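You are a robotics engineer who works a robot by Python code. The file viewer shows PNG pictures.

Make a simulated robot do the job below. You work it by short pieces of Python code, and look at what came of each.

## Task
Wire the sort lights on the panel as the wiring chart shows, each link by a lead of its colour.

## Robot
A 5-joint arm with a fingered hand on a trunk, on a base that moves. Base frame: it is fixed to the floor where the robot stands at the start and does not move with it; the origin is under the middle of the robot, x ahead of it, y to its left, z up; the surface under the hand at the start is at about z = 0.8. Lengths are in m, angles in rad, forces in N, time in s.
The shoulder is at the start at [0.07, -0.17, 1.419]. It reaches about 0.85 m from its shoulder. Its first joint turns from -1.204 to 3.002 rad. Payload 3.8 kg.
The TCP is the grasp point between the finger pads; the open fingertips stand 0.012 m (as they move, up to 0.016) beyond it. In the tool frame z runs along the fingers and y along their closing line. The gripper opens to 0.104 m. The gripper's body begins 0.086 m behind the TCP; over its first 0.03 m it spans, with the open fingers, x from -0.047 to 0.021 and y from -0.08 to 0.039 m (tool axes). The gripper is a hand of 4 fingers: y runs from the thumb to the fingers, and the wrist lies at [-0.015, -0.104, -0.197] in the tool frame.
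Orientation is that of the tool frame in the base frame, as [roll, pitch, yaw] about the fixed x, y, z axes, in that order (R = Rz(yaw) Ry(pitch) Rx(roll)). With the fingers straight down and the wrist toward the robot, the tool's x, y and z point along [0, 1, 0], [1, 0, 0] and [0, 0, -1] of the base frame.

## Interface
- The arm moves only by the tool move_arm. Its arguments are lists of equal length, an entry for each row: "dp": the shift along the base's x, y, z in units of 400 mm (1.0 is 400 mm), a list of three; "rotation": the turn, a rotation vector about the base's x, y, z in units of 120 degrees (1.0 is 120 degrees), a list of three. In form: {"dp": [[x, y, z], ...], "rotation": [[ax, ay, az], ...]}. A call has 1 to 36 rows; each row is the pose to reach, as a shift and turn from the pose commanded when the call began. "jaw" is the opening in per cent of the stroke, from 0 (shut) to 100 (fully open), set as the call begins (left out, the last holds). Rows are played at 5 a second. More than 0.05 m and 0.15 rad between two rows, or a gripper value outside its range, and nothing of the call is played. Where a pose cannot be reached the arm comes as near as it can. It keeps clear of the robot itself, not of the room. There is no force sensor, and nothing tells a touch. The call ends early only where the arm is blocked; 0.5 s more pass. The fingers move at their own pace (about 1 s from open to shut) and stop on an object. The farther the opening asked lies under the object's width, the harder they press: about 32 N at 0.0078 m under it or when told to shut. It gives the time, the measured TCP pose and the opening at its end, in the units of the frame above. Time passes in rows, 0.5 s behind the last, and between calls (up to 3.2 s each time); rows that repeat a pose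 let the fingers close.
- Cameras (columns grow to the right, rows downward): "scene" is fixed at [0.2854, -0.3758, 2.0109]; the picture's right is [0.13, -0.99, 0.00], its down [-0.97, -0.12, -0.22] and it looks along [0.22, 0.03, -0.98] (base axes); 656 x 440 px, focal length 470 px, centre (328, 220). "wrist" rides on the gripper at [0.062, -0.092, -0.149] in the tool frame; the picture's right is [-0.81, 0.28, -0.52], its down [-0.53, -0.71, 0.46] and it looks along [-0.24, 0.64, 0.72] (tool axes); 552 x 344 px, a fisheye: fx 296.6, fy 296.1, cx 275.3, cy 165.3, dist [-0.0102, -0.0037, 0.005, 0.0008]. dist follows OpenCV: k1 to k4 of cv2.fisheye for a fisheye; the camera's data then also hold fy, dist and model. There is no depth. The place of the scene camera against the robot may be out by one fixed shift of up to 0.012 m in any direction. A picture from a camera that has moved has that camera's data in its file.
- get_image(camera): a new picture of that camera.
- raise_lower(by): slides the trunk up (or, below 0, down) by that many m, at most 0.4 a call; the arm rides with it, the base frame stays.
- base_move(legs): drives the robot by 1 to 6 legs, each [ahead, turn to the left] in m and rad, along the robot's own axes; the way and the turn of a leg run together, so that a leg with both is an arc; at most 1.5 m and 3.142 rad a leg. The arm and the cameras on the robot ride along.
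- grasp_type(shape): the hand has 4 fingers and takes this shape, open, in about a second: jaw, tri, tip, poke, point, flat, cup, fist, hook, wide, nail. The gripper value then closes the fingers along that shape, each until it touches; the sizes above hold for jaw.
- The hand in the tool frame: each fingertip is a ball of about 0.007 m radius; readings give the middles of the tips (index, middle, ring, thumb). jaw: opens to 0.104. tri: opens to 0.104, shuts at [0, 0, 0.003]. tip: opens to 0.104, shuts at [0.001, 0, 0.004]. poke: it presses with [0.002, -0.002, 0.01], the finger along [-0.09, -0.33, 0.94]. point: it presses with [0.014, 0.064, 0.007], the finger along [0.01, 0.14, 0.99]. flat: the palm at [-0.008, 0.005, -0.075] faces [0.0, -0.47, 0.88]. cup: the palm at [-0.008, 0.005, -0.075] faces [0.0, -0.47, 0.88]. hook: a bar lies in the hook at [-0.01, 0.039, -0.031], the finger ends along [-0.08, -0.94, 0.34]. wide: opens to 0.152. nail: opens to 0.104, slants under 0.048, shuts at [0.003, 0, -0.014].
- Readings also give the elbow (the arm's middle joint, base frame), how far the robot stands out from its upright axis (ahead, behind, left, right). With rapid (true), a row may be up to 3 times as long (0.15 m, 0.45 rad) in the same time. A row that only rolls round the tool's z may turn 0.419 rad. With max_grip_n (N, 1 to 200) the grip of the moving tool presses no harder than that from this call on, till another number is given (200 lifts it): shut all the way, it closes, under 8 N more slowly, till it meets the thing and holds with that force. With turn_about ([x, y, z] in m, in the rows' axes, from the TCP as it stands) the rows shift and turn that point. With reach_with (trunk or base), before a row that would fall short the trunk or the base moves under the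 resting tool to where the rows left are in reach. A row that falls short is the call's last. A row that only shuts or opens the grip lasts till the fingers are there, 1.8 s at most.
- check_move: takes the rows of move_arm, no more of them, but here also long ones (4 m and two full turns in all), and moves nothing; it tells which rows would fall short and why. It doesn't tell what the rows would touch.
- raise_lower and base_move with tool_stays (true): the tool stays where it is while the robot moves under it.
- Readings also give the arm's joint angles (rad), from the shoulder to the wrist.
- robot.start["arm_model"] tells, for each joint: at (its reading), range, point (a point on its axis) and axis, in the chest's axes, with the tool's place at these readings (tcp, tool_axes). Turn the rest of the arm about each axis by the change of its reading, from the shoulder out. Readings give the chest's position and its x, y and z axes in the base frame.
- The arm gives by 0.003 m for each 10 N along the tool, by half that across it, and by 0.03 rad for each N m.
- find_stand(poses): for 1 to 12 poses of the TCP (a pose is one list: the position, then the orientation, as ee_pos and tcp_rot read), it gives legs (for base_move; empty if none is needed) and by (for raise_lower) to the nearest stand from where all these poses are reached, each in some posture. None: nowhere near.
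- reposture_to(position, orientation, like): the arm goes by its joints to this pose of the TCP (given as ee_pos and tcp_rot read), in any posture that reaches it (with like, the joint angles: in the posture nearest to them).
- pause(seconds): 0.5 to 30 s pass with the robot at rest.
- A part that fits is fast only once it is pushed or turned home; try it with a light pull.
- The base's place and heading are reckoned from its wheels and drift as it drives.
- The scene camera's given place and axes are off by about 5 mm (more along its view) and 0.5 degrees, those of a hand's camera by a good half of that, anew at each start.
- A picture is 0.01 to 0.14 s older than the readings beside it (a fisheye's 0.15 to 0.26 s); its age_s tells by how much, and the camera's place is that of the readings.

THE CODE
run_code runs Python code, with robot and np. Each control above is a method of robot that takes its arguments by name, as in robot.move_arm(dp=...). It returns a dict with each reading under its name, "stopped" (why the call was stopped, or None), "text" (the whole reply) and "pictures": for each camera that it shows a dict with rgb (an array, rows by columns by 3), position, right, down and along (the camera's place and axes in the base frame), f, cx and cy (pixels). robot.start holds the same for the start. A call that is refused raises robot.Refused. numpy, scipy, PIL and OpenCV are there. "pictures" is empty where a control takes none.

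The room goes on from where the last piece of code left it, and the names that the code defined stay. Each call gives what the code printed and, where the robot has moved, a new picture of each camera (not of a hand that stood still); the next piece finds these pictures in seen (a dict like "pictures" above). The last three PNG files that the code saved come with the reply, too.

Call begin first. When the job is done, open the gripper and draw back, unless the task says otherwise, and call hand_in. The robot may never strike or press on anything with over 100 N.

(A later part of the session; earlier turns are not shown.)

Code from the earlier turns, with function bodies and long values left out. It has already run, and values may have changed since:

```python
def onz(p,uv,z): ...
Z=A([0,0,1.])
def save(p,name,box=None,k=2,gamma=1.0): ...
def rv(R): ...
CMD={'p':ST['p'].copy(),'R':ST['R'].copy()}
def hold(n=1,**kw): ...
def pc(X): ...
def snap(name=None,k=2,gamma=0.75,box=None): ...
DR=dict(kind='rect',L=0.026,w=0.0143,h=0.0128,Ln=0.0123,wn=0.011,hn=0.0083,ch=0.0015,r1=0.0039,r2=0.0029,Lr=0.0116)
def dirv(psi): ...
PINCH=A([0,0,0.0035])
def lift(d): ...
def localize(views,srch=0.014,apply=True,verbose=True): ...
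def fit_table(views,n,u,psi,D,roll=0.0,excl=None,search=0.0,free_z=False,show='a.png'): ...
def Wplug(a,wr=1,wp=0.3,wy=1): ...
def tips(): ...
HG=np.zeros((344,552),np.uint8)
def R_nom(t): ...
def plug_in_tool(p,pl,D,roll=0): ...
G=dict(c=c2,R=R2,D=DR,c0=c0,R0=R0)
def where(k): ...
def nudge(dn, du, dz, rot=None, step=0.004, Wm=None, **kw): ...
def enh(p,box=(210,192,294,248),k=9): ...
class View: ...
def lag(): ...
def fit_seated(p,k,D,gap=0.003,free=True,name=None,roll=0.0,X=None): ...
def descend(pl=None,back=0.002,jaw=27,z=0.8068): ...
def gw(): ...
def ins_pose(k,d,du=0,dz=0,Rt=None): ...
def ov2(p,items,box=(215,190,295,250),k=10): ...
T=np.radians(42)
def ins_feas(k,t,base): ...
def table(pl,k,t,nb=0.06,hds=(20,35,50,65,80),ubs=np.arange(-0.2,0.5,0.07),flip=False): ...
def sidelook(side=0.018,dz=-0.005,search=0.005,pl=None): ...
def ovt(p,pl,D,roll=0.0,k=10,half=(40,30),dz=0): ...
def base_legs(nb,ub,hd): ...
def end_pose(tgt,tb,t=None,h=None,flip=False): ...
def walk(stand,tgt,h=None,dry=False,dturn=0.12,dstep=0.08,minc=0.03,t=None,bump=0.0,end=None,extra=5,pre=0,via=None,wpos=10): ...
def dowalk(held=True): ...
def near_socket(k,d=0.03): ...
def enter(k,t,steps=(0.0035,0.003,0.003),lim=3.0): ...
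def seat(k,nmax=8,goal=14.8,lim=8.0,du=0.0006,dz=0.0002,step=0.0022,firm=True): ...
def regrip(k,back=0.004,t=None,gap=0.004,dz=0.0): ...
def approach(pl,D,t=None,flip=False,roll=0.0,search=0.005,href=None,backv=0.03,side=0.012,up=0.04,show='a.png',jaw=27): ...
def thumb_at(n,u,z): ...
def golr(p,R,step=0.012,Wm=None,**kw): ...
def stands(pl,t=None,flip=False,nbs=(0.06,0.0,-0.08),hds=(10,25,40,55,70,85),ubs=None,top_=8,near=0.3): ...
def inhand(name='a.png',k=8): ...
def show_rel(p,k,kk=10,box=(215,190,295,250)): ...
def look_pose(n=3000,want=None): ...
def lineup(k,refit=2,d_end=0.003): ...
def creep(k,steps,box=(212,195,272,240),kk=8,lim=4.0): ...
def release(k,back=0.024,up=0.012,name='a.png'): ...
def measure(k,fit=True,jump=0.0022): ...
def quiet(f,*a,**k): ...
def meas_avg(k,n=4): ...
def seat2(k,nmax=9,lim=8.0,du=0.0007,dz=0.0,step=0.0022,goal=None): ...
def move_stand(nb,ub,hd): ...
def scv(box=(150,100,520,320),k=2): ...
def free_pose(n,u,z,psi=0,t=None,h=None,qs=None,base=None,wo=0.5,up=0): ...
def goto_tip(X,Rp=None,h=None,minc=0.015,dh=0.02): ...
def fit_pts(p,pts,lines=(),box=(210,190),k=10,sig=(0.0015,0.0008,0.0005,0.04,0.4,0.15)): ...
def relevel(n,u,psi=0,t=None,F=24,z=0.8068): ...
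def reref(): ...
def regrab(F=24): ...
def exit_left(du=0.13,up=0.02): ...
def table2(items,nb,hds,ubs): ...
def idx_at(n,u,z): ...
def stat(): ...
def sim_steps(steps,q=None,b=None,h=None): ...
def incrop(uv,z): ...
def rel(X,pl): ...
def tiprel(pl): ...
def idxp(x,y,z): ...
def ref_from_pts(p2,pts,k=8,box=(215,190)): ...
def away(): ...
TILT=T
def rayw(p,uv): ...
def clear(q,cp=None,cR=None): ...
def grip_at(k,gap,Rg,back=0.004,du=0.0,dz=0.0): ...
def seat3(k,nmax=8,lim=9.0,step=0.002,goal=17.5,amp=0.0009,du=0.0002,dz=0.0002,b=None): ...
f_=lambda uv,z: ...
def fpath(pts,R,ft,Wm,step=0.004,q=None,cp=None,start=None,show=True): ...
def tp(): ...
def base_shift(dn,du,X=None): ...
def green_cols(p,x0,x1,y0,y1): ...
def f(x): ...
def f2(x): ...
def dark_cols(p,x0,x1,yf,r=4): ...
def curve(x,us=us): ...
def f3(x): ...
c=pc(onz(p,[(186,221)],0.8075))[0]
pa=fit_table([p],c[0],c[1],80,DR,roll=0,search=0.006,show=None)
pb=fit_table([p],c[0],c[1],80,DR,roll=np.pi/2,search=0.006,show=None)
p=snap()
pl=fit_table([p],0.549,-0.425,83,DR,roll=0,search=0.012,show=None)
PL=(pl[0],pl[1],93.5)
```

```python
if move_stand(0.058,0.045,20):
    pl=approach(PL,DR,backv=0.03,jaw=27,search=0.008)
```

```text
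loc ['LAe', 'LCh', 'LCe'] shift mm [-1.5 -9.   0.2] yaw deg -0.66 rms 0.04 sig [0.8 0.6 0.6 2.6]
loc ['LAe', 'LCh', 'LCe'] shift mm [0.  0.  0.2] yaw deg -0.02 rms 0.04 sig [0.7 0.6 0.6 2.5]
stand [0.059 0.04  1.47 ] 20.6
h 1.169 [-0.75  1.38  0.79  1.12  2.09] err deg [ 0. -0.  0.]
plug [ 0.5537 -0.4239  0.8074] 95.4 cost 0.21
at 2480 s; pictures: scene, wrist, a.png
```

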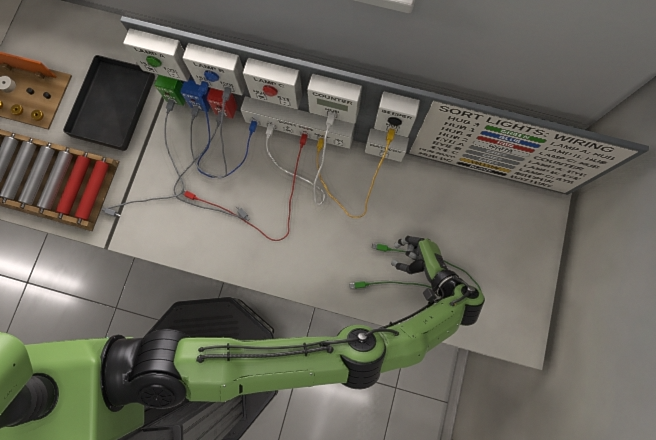

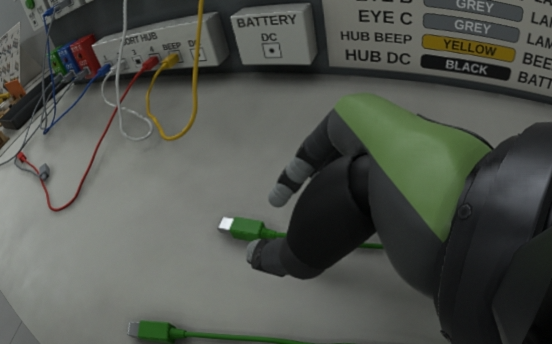

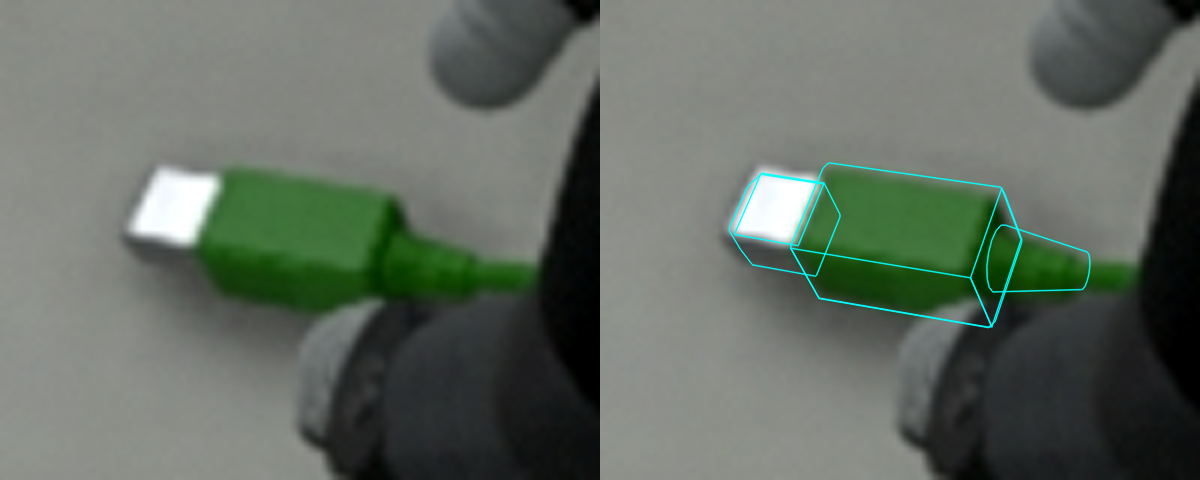

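```python
def prep(PL,back=0.003,z=0.8062,jaw=27):
    global TILT
    TILT=T; D=G['D']; ok=descend(PL,back=back,jaw=jaw,z=z); hold(1); tiprel(PL)
    p=snap(); pl=fit_table([p],*PL,D,excl=HG,show=None); G['pl']=pl; c0,R0=plug_in_tool(p,pl,D,0); Rn=R_nom(TILT); cl=Rn.T@(c0-PINCH); print('centre',np.round(cl*1e3,1),np.round(np.degrees(rv(Rn.T@R0)),1))
    save(ovt(p,pl,D,k=8,half=(45,30)),'a.png',k=1); return cl
cl=prep(pl)
```

```text
re-solve [-0.2  2.2 -1.6] -> 1.151 [-0.  0. -0.]
plug [ 0.553  -0.424   0.8074] 94.6 cost 0.24
down: off mm [-1.7 -2.   2.2] deg [-0.1 -0.5  0.1] tips z [0.8081 0.8093]
tips rel [array([ -5.7, -22.6]), array([-4.1, 20.3])] z [0.8079 0.8099] gw 0.0279
plug [ 0.5525 -0.4252  0.8074] 95.4 cost 0.29
centre [ 4.   2.4 -0.8] [0.2 0.5 0.5]
at 2488 s; pictures: scene, wrist, a.png
```

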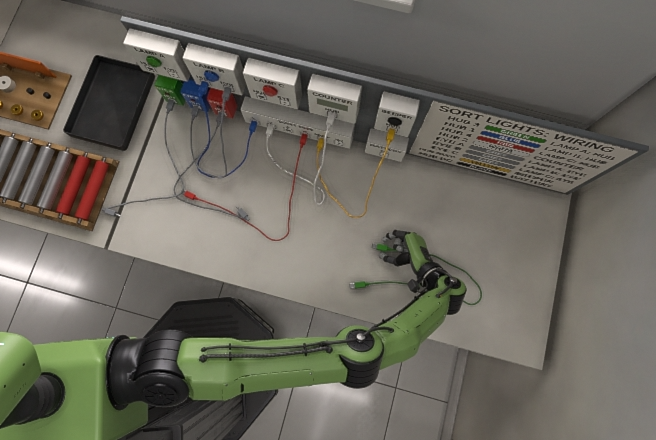

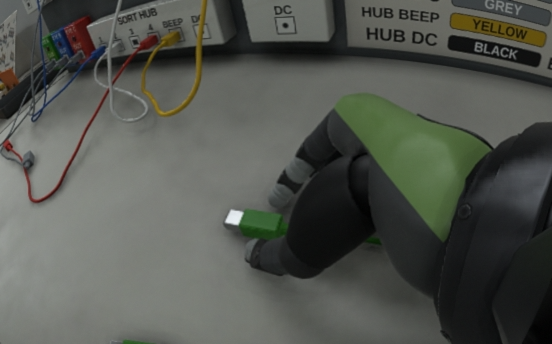

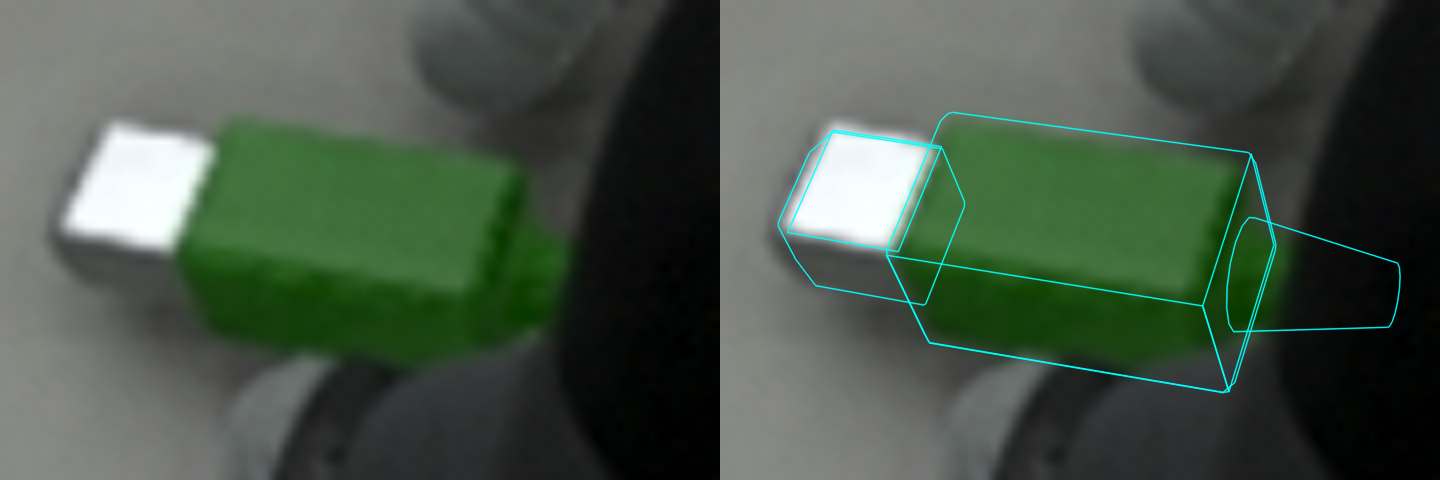

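```python
a=dirv(np.radians(95)); l=np.cross(Z,a); golr(CMD['p']+0.0015*l,CMD['R'],Wm=Wplug(a,1,0.6,0.7)); regrab(F=24); lift(0.05); print(gw()); p=inhand(); lift(0.03)
walk((0.059,0.04,46),(0.62,-0.11,0.90,0),dry=True,bump=0.03,pre=5,extra=4,via=(-0.05,0.02))
```

```text
grip 0.0189 0.0106 [0.0013, 0.0107, 0.0026] [0.002, -0.0122, 0.003]
plug [ 0.5514 -0.4239  0.8074] 96.9 cost 0.28
 table: centre [ 5.5  0.8 -0.1] [0.1 0.7 1.8]
0.0102
in hand: centre [ 5.5  0.3 -0.9] roll,pitch,yaw [ 0.7  4.  -0.2] tip [30.9  0.2 -2.7] cost 0.25
end h 1.282 [-0.49  0.94  2.17 -1.96  2.95] [-1.  3.  0.]
[0, 0] h 1.28 [-0.77, 1.35, 0.92, 0.98, 2.19] [0.55, -0.4, 0.89] psi 88 up -0 c 0.045
[0, 0] h 1.32 [-0.8, 1.3, 1.07, 0.77, 2.28] [0.54, -0.37, 0.9] psi 80 up 1 c 0.050
[0, 0] h 1.36 [-0.81, 1.24, 1.23, 0.55, 2.38] [0.54, -0.34, 0.91] psi 72 up 2 c 0.057
[0, 0] h 1.39 [-0.82, 1.19, 1.38, 0.31, 2.47] [0.53, -0.32, 0.92] psi 62 up 2 c 0.063
[0, 0] h 1.41 [-0.81, 1.12, 1.52, 0.06, 2.57] [0.53, -0.29, 0.92] psi 52 up 2 c 0.070
[0.0, 0.11] h 1.45 [-0.85, 1.05, 1.59, -0.2, 2.67] [0.53, -0.26, 0.92] psi 45 up -5 c 0.066
[0.0, 0.11] h 1.47 [-0.87, 0.99, 1.66, -0.47, 2.76] [0.54, -0.24, 0.92] psi 37 up -11 c 0.070
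[0.0, 0.11] h 1.48 [-0.88, 0.94, 1.74, -0.77, 2.84] [0.55, -0.21, 0.92] psi 30 up -17 c 0.081
[0.0, 0.11] h 1.46 [-0.86, 0.91, 1.8, -1.07, 2.9] [0.56, -0.19, 0.92] psi 22 up -20 c 0.084
[0, 0] h 1.43 [-0.79, 0.9, 1.91, -1.33, 2.92] [0.57, -0.17, 0.92] psi 15 up -18 c 0.076
[0, 0] h 1.39 [-0.7, 0.91, 2.01, -1.56, 2.92] [0.59, -0.15, 0.91] psi 9 up -16 c 0.071
[0, 0] h 1.34 [-0.6, 0.92, 2.09, -1.77, 2.92] [0.6, -0.13, 0.91] psi 5 up -12 c 0.067
[0, 0] h 1.28 [-0.49, 0.94, 2.17, -1.96, 2.95] [0.62, -0.11, 0.9] psi -0 up -7 c 0.059
walk [[0.0, 0.44]] ok
at 2493 s; pictures: scene, wrist, a.png
```

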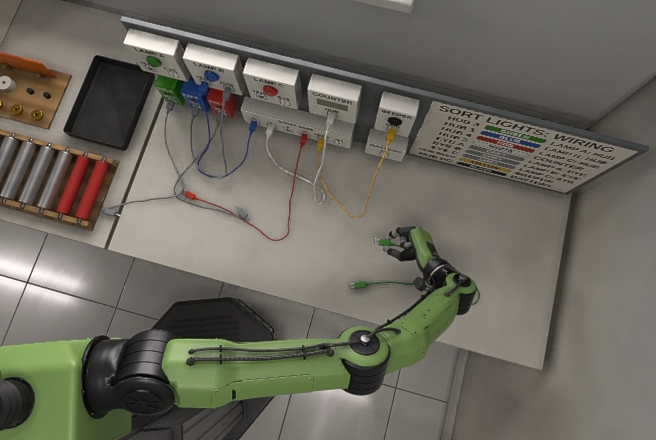

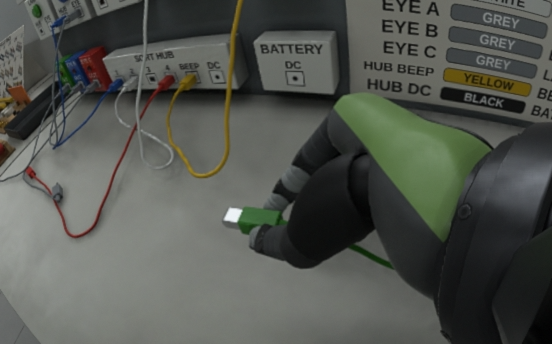

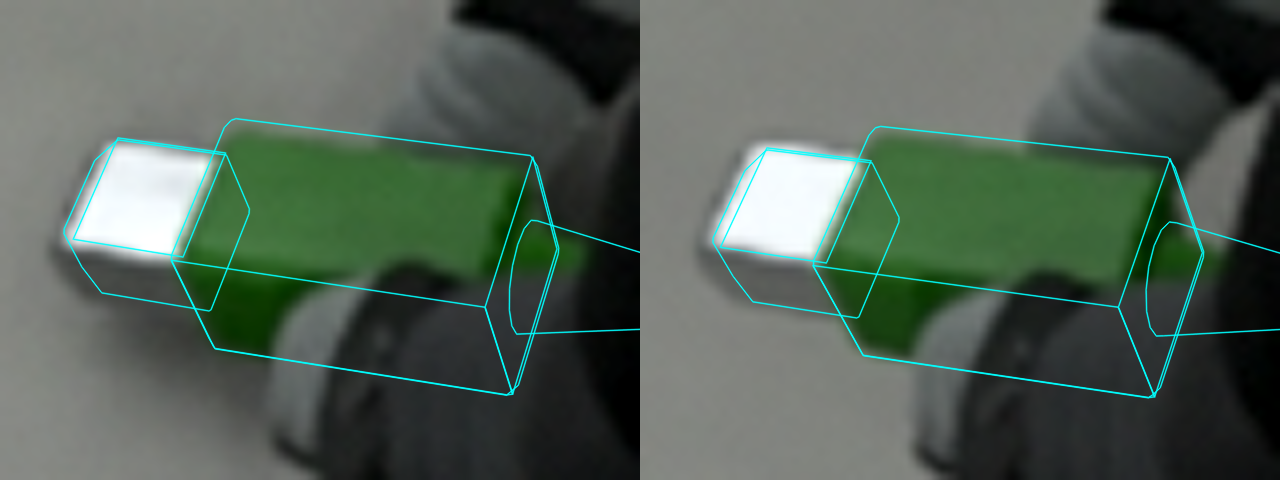

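```python
ok=walk((0.059,0.04,46),(0.665,-0.11,0.895,0),bump=0.03,pre=5,extra=5,via=(-0.065,0.03)); print(ok)
p=inhand(); localize([p],0.012); save(scv(box=(200,100,500,320),k=3.5),'b.png',k=1)
```

```text
end h 1.278 [-0.41  0.95  2.04 -1.86  2.93] [0. 0. 0.]
walked [0.058 0.042 1.276] 46.0 tool [ 0.661 -0.108  0.896] gw 0.0108
True
in hand: centre [ 5.9  0.6 -0.4] roll,pitch,yaw [0.3 1.7 0.2] tip [31.3  0.6 -1.2] cost 0.21
loc ['H3', 'HDC'] shift mm [ 1.8  1.6 -1. ] yaw deg 0.36 rms 0.03 sig [0.6 0.6 0.6 2.6]
at 2529 s; pictures: scene, wrist, a.png, b.png
```

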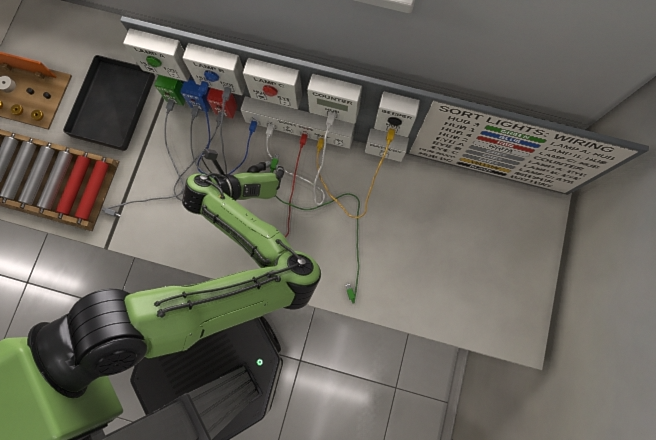

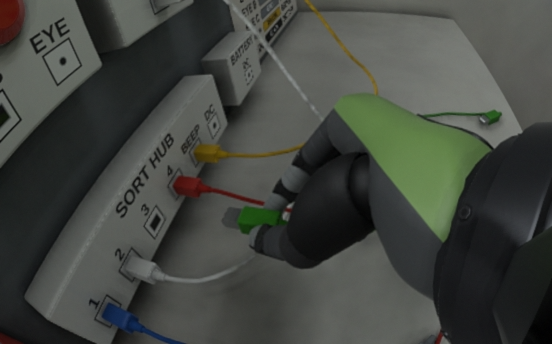

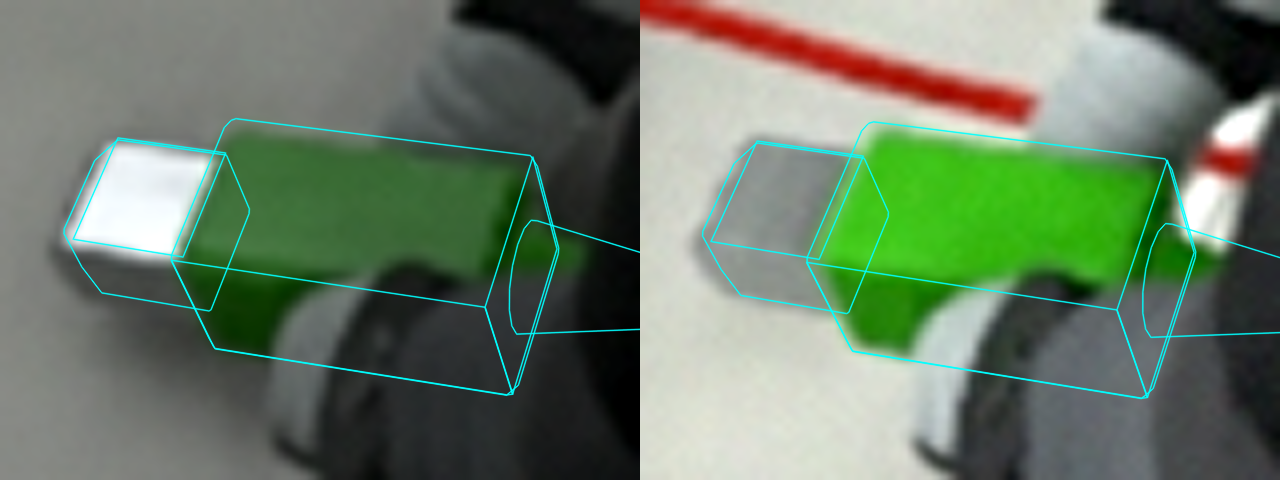

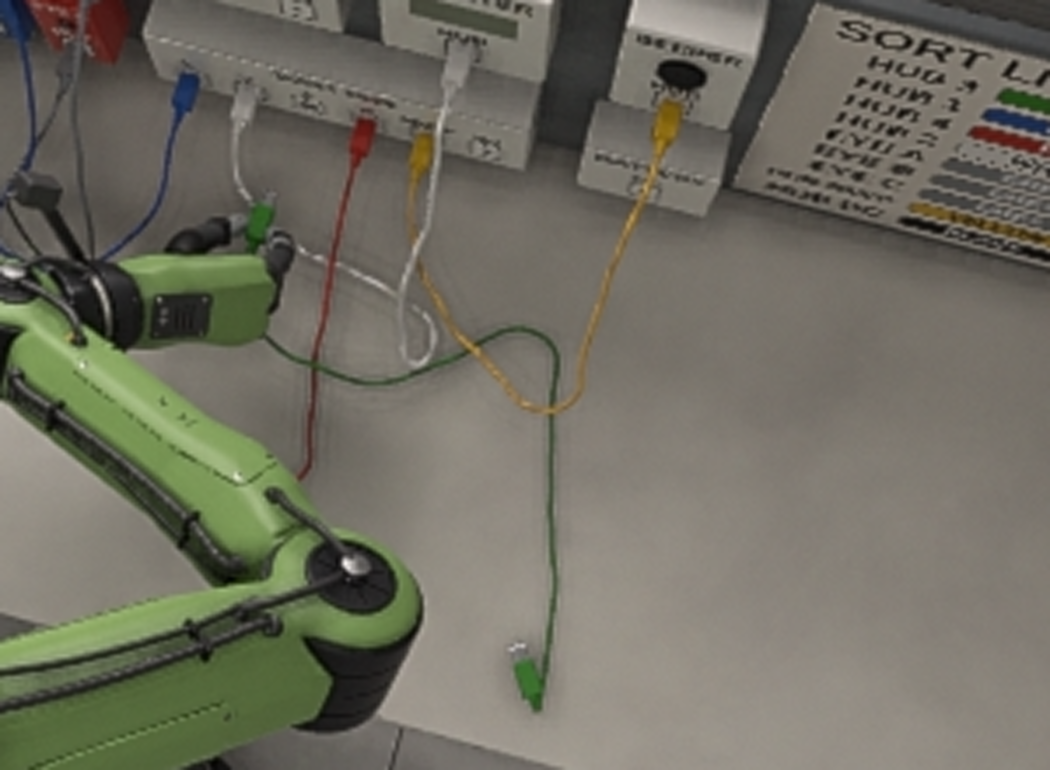

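```python
if near_socket('H3'): p,t,e=lineup('H3',refit=2)
```

```text
insert h 1.226 [-0.19  0.96  1.78 -1.72  2.77] [0. 0. 0.]
 seen ['H3', 'HDC'] shift [ 0.  -0.2 -0.1]
in hand: centre [ 5.5  0.7 -0.4] roll,pitch,yaw [-0.   2.3  3. ] tip [30.9  2.  -1.4] cost 0.21
 tip to socket mm (n,u,z) [-31.8   2.1   0.2] angles [-0.7  0.1  2.6]
 seen ['H3', 'HDC'] shift [-0.8 -0.1  0.1]
in hand: centre [ 5.8  0.5 -0.3] roll,pitch,yaw [0.1 1.2 1.5] tip [31.2  1.2 -0.8] cost 0.23
 tip to socket mm (n,u,z) [-13.9  -1.7   1. ] angles [-0.  -0.8 -0.3]
 seen ['H3', 'HDC'] shift [-0.6 -0.2 -0. ]
 tip to socket mm (n,u,z) [-2.2 -0.   0. ] angles [ 0.5 -0.5 -0.3]
 seen ['H3', 'HDC'] shift [-0.6 -0.2 -0. ]
[-1.4 -0.2  0.4]
at 2538 s; pictures: scene, wrist, b.png, a.png
```

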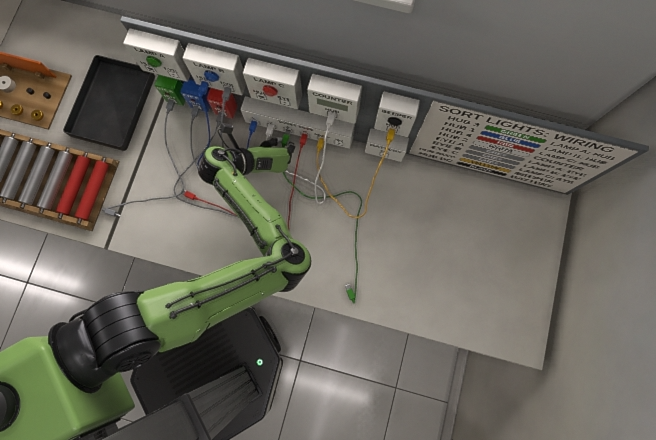

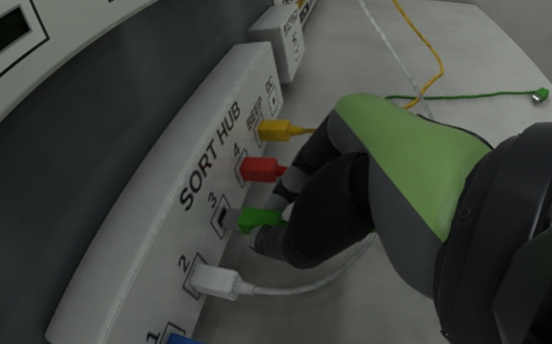

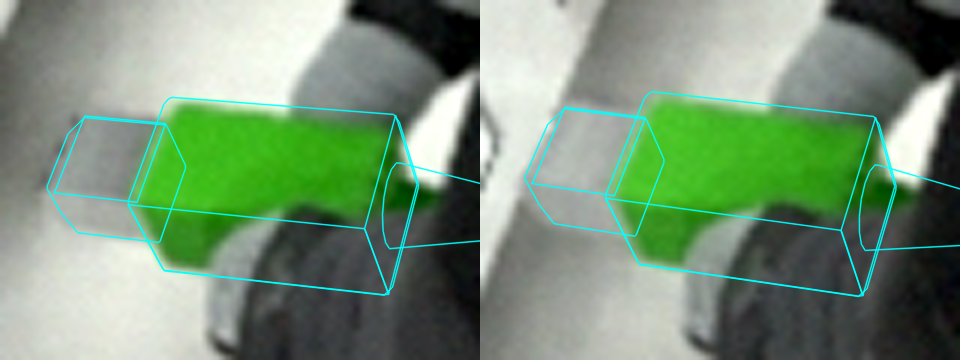

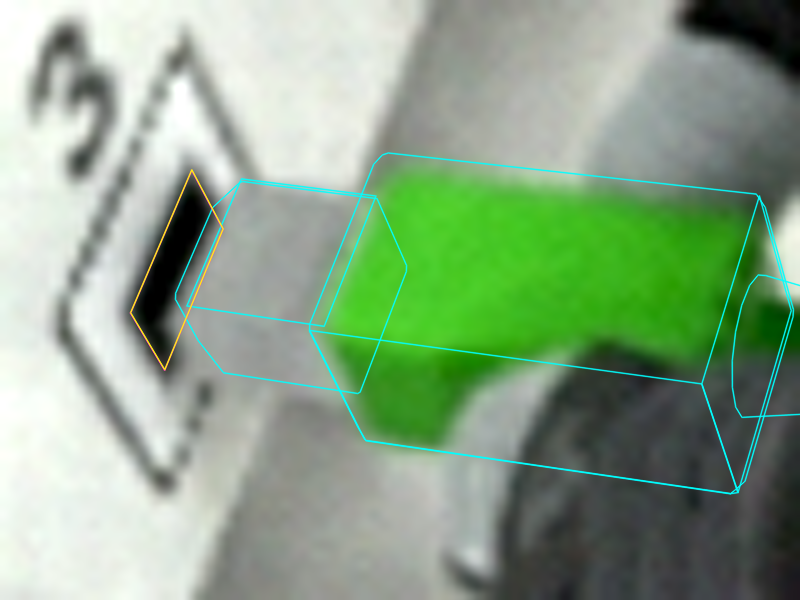

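```python
p=creep('H3',[(0.001,-0.0004,0.0003),0.0015,0.0015,0.002,0.002,0.002],box=(205,192,275,242),kk=7,lim=4.5)
```

```text
[-2.2  0.   0.3] (array([-2.7, -0.4,  0.2]), array([ 0.4, -0.5, -0.3])) 0.0105
[-1.9 -0.3  0.3] (array([-0.8, -0.7,  0.2]), array([ 0.4, -0.5, -0.3])) 0.0106
[-2.6 -0.4 -1.6] (array([-0. , -0.9, -1.7]), array([ 0.5, -0.4, -0.3])) 0.0073
[-5.5  0.8  0.4] (array([-0.9,  0.3,  0.3]), array([ 0.5, -0.4, -0.3])) 0.0073
at 2542 s; pictures: scene, wrist, a.png
```

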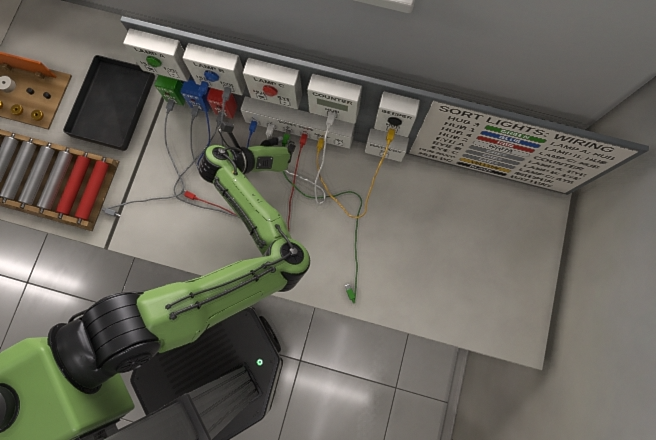

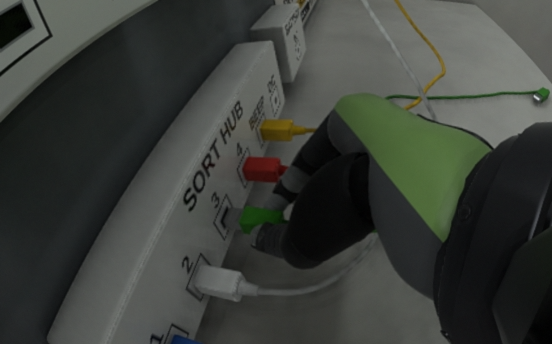

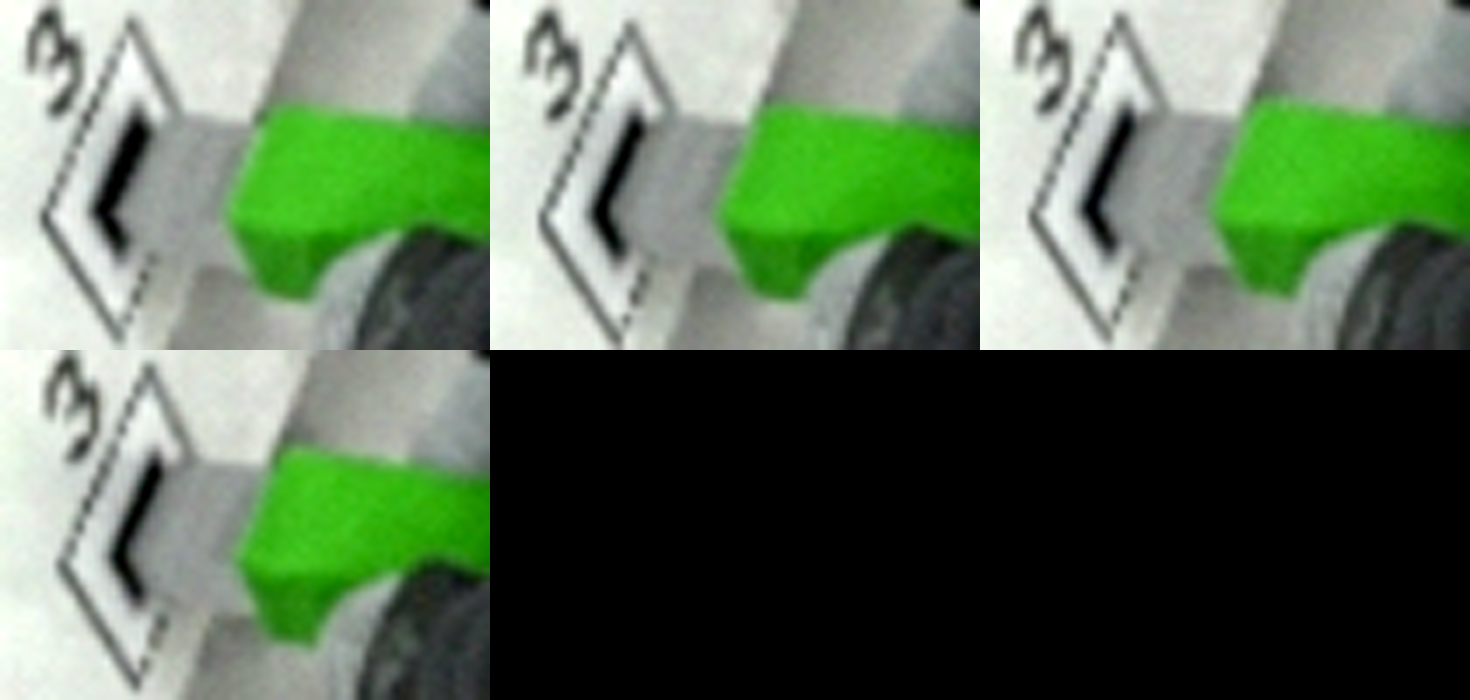

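```python
nudge(-0.0045,0,0); hold(1); print(lag(),where('H3'),gw())
p=creep('H3',[(0.0,0.0008,0.0015),0.0015,0.0015,0.0015,0.002,0.002],box=(205,192,275,242),kk=7,lim=4.5)
```

```text
[-1.4  0.4 -0.1] (array([-1.3, -0. , -0.2]), array([ 0.5, -0.4, -0.2])) 0.0086
[-1.9  1.4 -0.6] (array([-1.8,  1.8,  0.8]), array([ 0.5, -0.4, -0.2])) 0.0086
[-1.7  0.5 -1.1] (array([-0.1,  0.9,  0.2]), array([ 0.5, -0.4, -0.2])) 0.0086
[-1.3  0.4  0.5] (array([1.7, 0.7, 2. ]), array([ 0.5, -0.6, -0.3])) 0.0086
[-2.3 -1.2 -0.7] (array([ 2.3, -0.7,  0.8]), array([ 0.5, -0.5, -0.1])) 0.007
[-3.8 -0.6  0.2] (array([ 2.7, -0.2,  1.7]), array([ 0.5, -0.5, -0.1])) 0.008
[-2.  -0.2 -0.3] (array([6.6, 0.2, 1.2]), array([ 0.5, -0.5, -0.1])) 0.008
at 2549 s; pictures: scene, wrist, a.png
```

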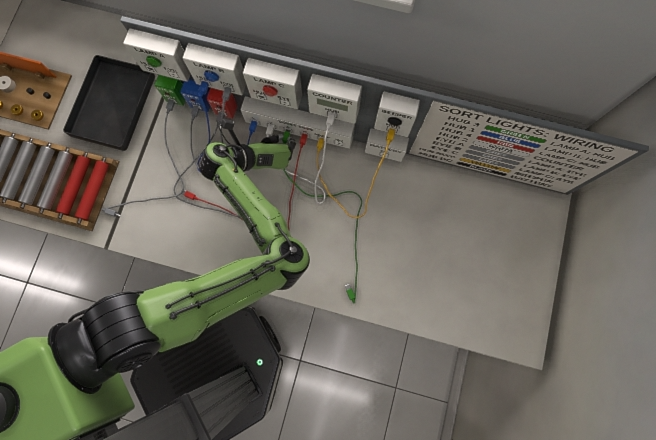

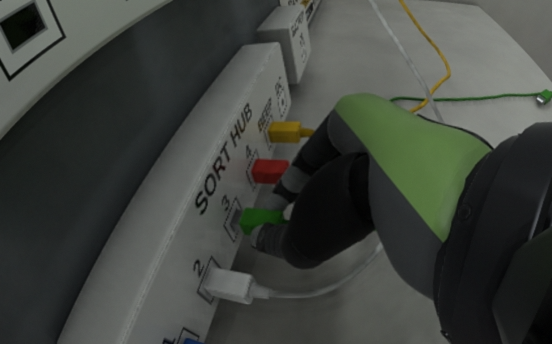

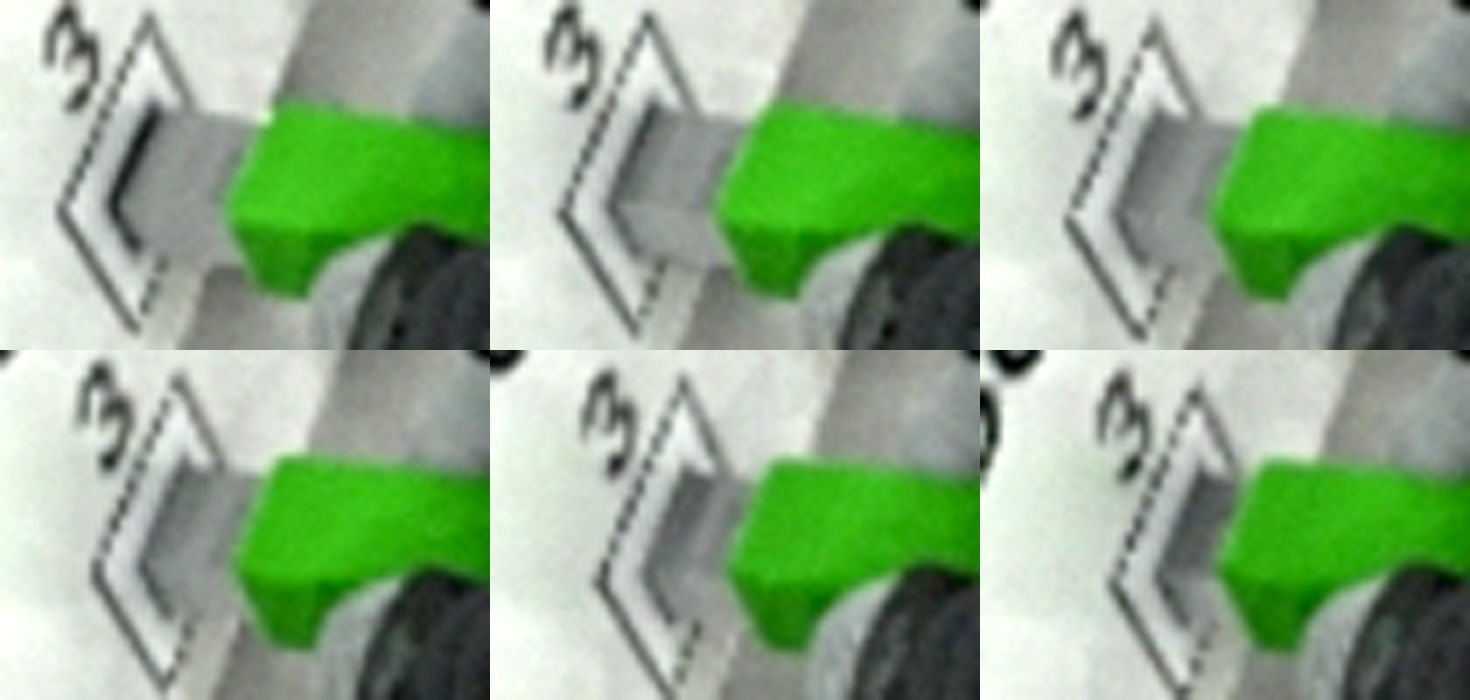

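```python
import inspect
print(stat())
```

```text
tool [ 0.752 -0.11   0.861] base [0.058 0.044 1.227] 45.6 gw 0.008
None
at 2549 s; pictures: none, as the robot has not moved
```

```python
print(where('H3'),lag())
p=creep('H3',[0.001,0.001,0.001],box=(205,185,295,255),kk=5,lim=5.0)
save(enh(p,box=(150,120,350,290),k=4),'b.png',k=1)
```

```text
(array([6.6, 0.2, 1.2]), array([ 0.5, -0.5, -0.1])) [-2.  -0.2 -0.3]
[-3.  -0.2 -0.3] (array([6.6, 0.2, 1.2]), array([ 0.5, -0.5, -0.1])) 0.008
[-4.   0.2  1. ] (array([6.6, 0.6, 2.4]), array([ 0.7, -0.3, -0.2])) 0.008
[-4.7  0.4  0.9] (array([6.9, 0.6, 2.2]), array([ 0.6, -0.1, -0.3])) 0.008
at 2551 s; pictures: scene, wrist, a.png, b.png
```

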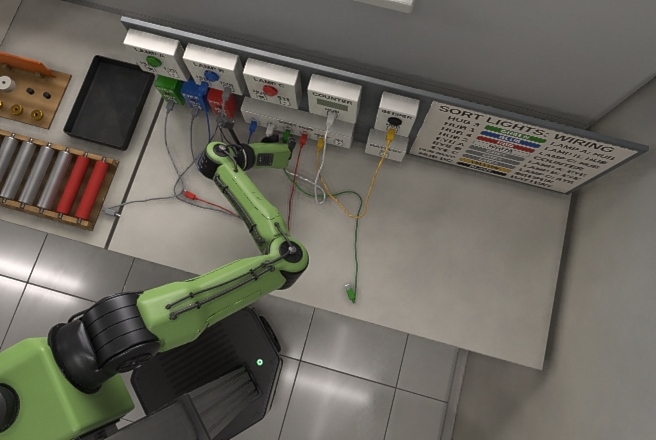

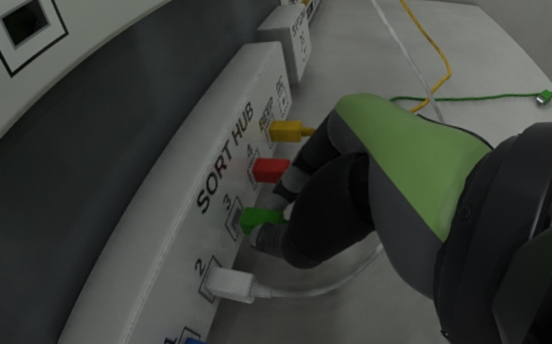

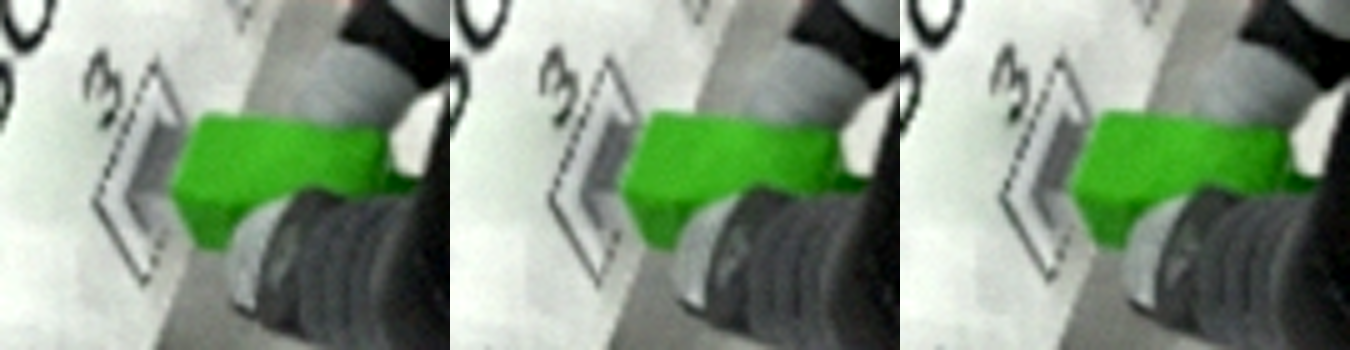

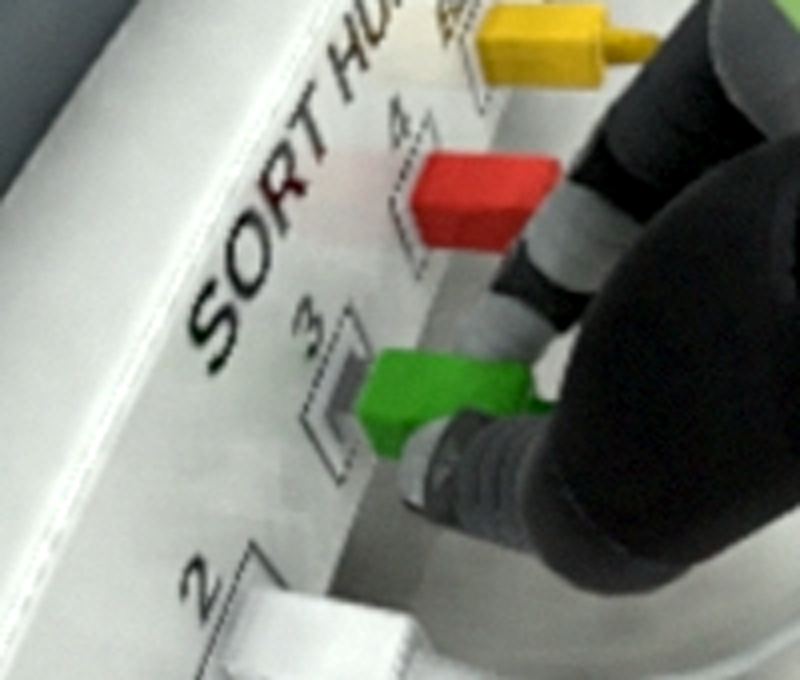

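```python
print(G['D'],G['t'],G.get('roll'))
g=regrip('H3',gap=0.005); print(g)
p=snap(); save(enh(p,box=(190,160,320,270),k=6),'a.png',k=1)
```

```text
{'kind': 'rect', 'L': 0.02683037138565374, 'w': 0.015028873313955252, 'h': 0.01372555524169284, 'Ln': 0.012, 'wn': 0.010607801924771483, 'hn': 0.00836358887477381, 'ch': 0.002, 'r1': 0.004656049384276464, 'r2': 0.0025761950276993292, 'Lr': 0.012, 'rho': 0.0021854794815913295, 'cw': 0.0008} 0.7330382858376184 0.0
 seen ['HDC'] shift [ 0.2 -0.6  0.5]
H3 gap mm 5.4 off [ 0.1 -0.1] pitch,yaw [ 0.1 -0.1] cost 0.09
regripped 0.0078 [-2.  -1.9 -0.4] (array([ 6.3, -1.5,  0.6]), array([-0.5, -0.6, -0.2]))
0.0053677408418211356
at 2558 s; pictures: scene, wrist, b.png, a.png
```

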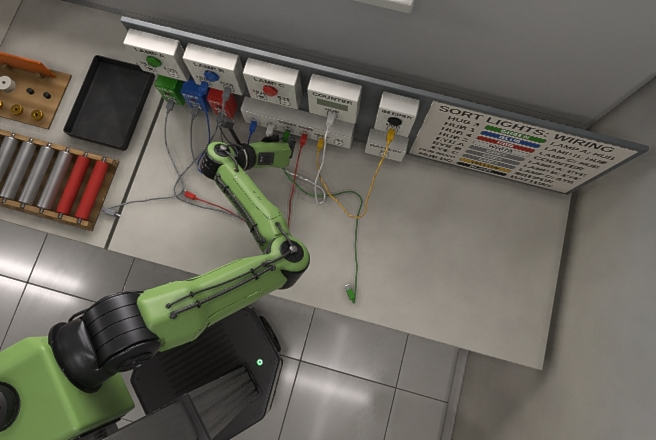

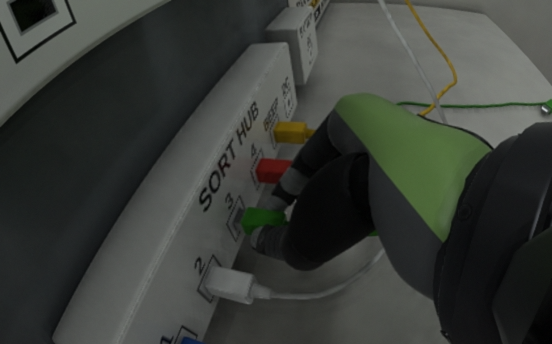

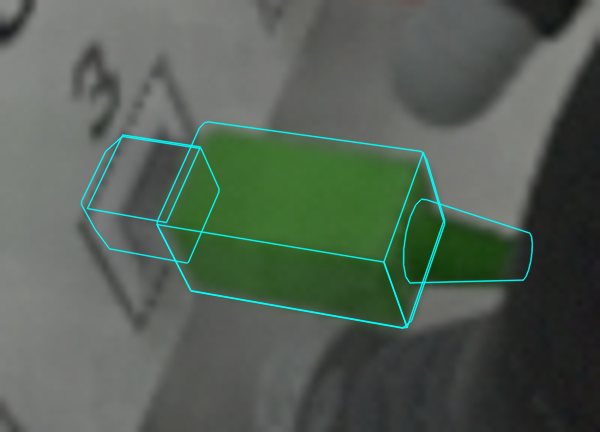

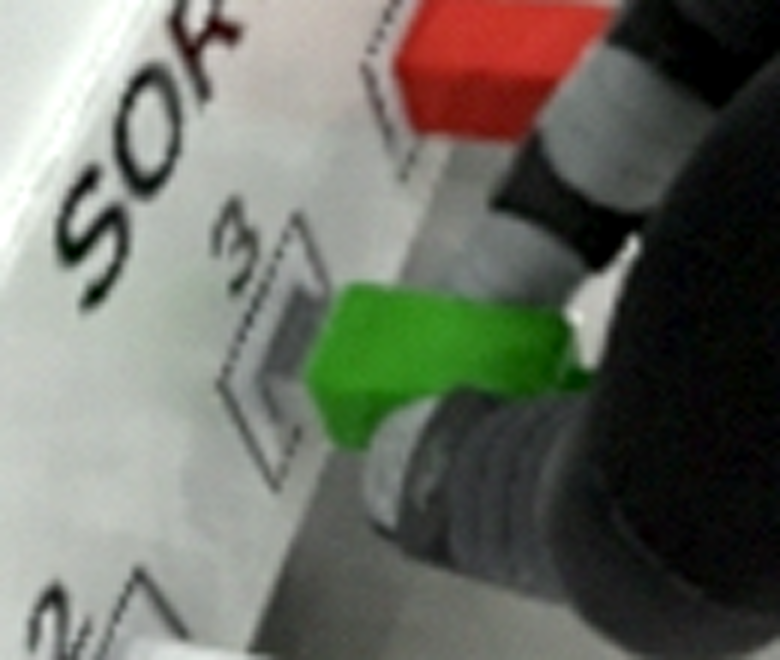

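```python
p=seat3('H3',nmax=8,lim=9.0,goal=14.5)
save(enh(p,box=(190,160,320,270),k=6),'b.png',k=1)
```

```text
[-3.7 -2.  -0.4] [ 6.6 -1.4  0.8] 0.0078
[-4.9 -0.6  0.3] [7.5 0.2 1.7] 0.008
[-5.2 -2.3 -1. ] [ 9.1 -1.4  0.5] 0.0074
[-5.  -1.5 -1.2] [11.3 -0.5  0.5] 0.0075
[-5.9 -1.7 -0.2] [12.4 -0.5  1.7] 0.0085
[-7.3 -1.3 -0.3] [13.   0.1  1.8] 0.0069
[-8.  -1.6 -1.3] [14.3 -0.   0.9] 0.0069
[-8.4 -0.9 -1.6] [15.9  0.9  0.9] 0.0073
at 2567 s; pictures: scene, wrist, a.png, b.png
```

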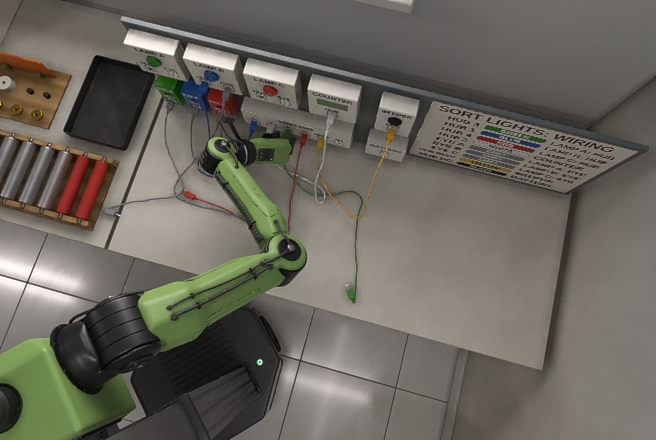

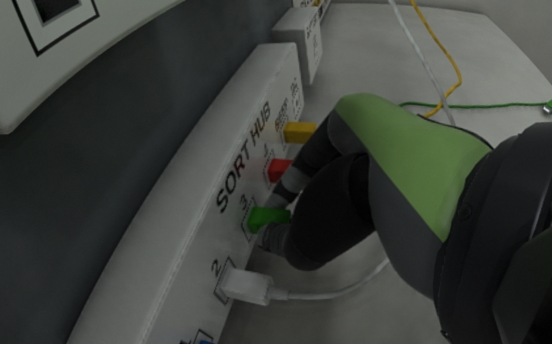

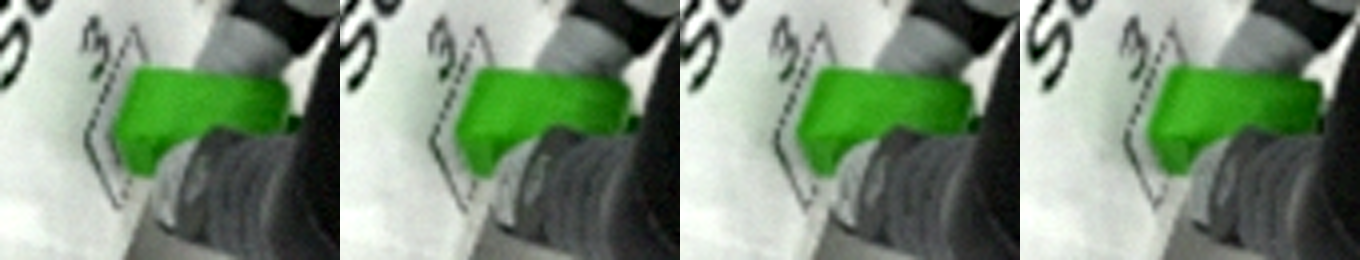

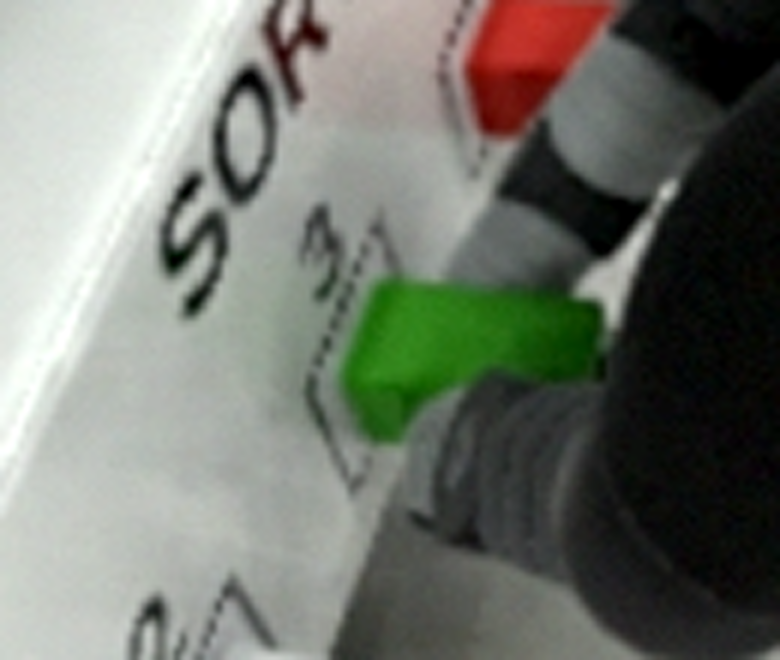

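```python
p,x=release('H3'); print(x)
```

```text
unloaded [-1.9 -0.8 -0.5]
no socket seen
H3 gap mm 1.2 off [ 0.1 -0.1] pitch,yaw [0.4 0.4] cost 0.13
[ 0.0012  0.0001 -0.0001  0.0072  0.0062]
at 2571 s; pictures: scene, wrist, a.png, b.png
```

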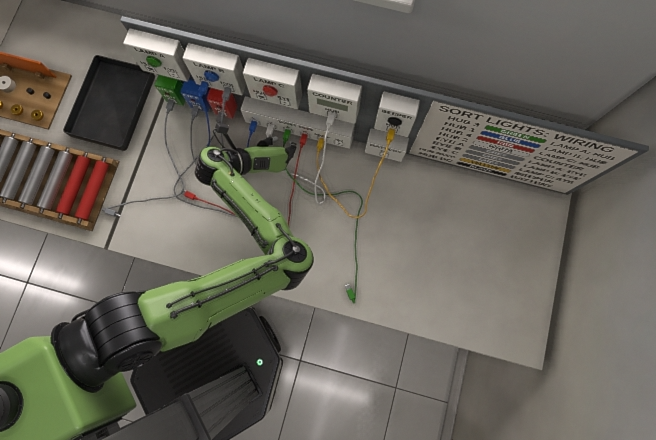

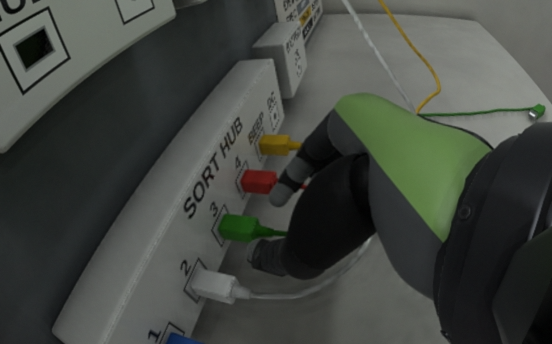

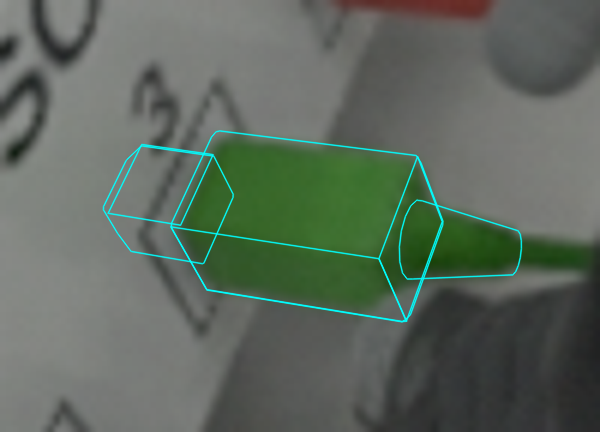

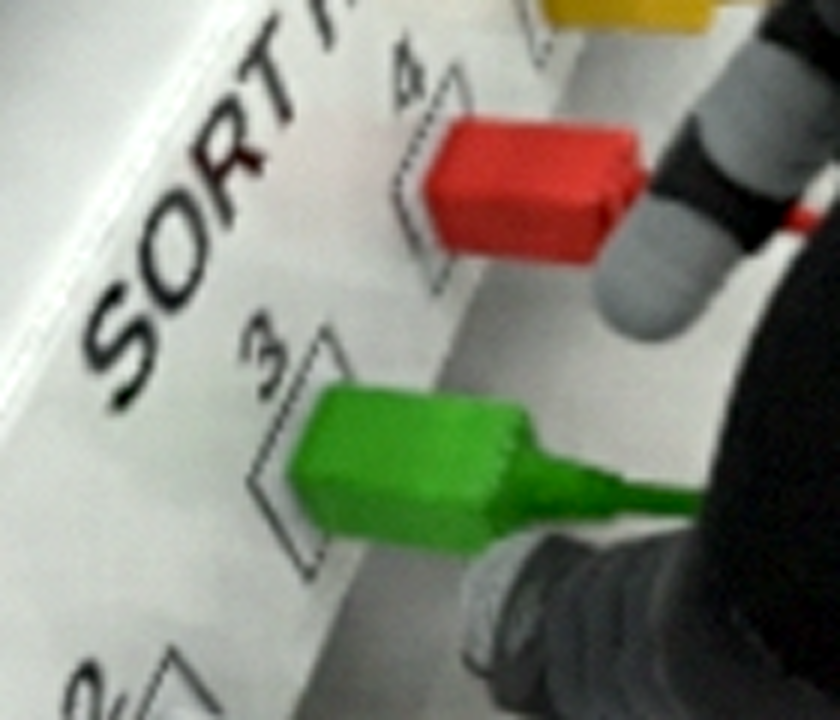

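```python
x4,X4=fit_seated(p,'H4',DR,gap=0.001,name='a.png')
x3,X3=fit_seated(p,'H3',DR,gap=0.001,name='b.png')
```

```text
no socket seen
H4 gap mm 0.9 off [ 0.2 -0.1] pitch,yaw [ 0.4 -0.2] cost 0.15
no socket seen
H3 gap mm 1.2 off [ 0.1 -0.1] pitch,yaw [0.4 0.4] cost 0.13
at 2571 s; pictures: a.png, b.png
```

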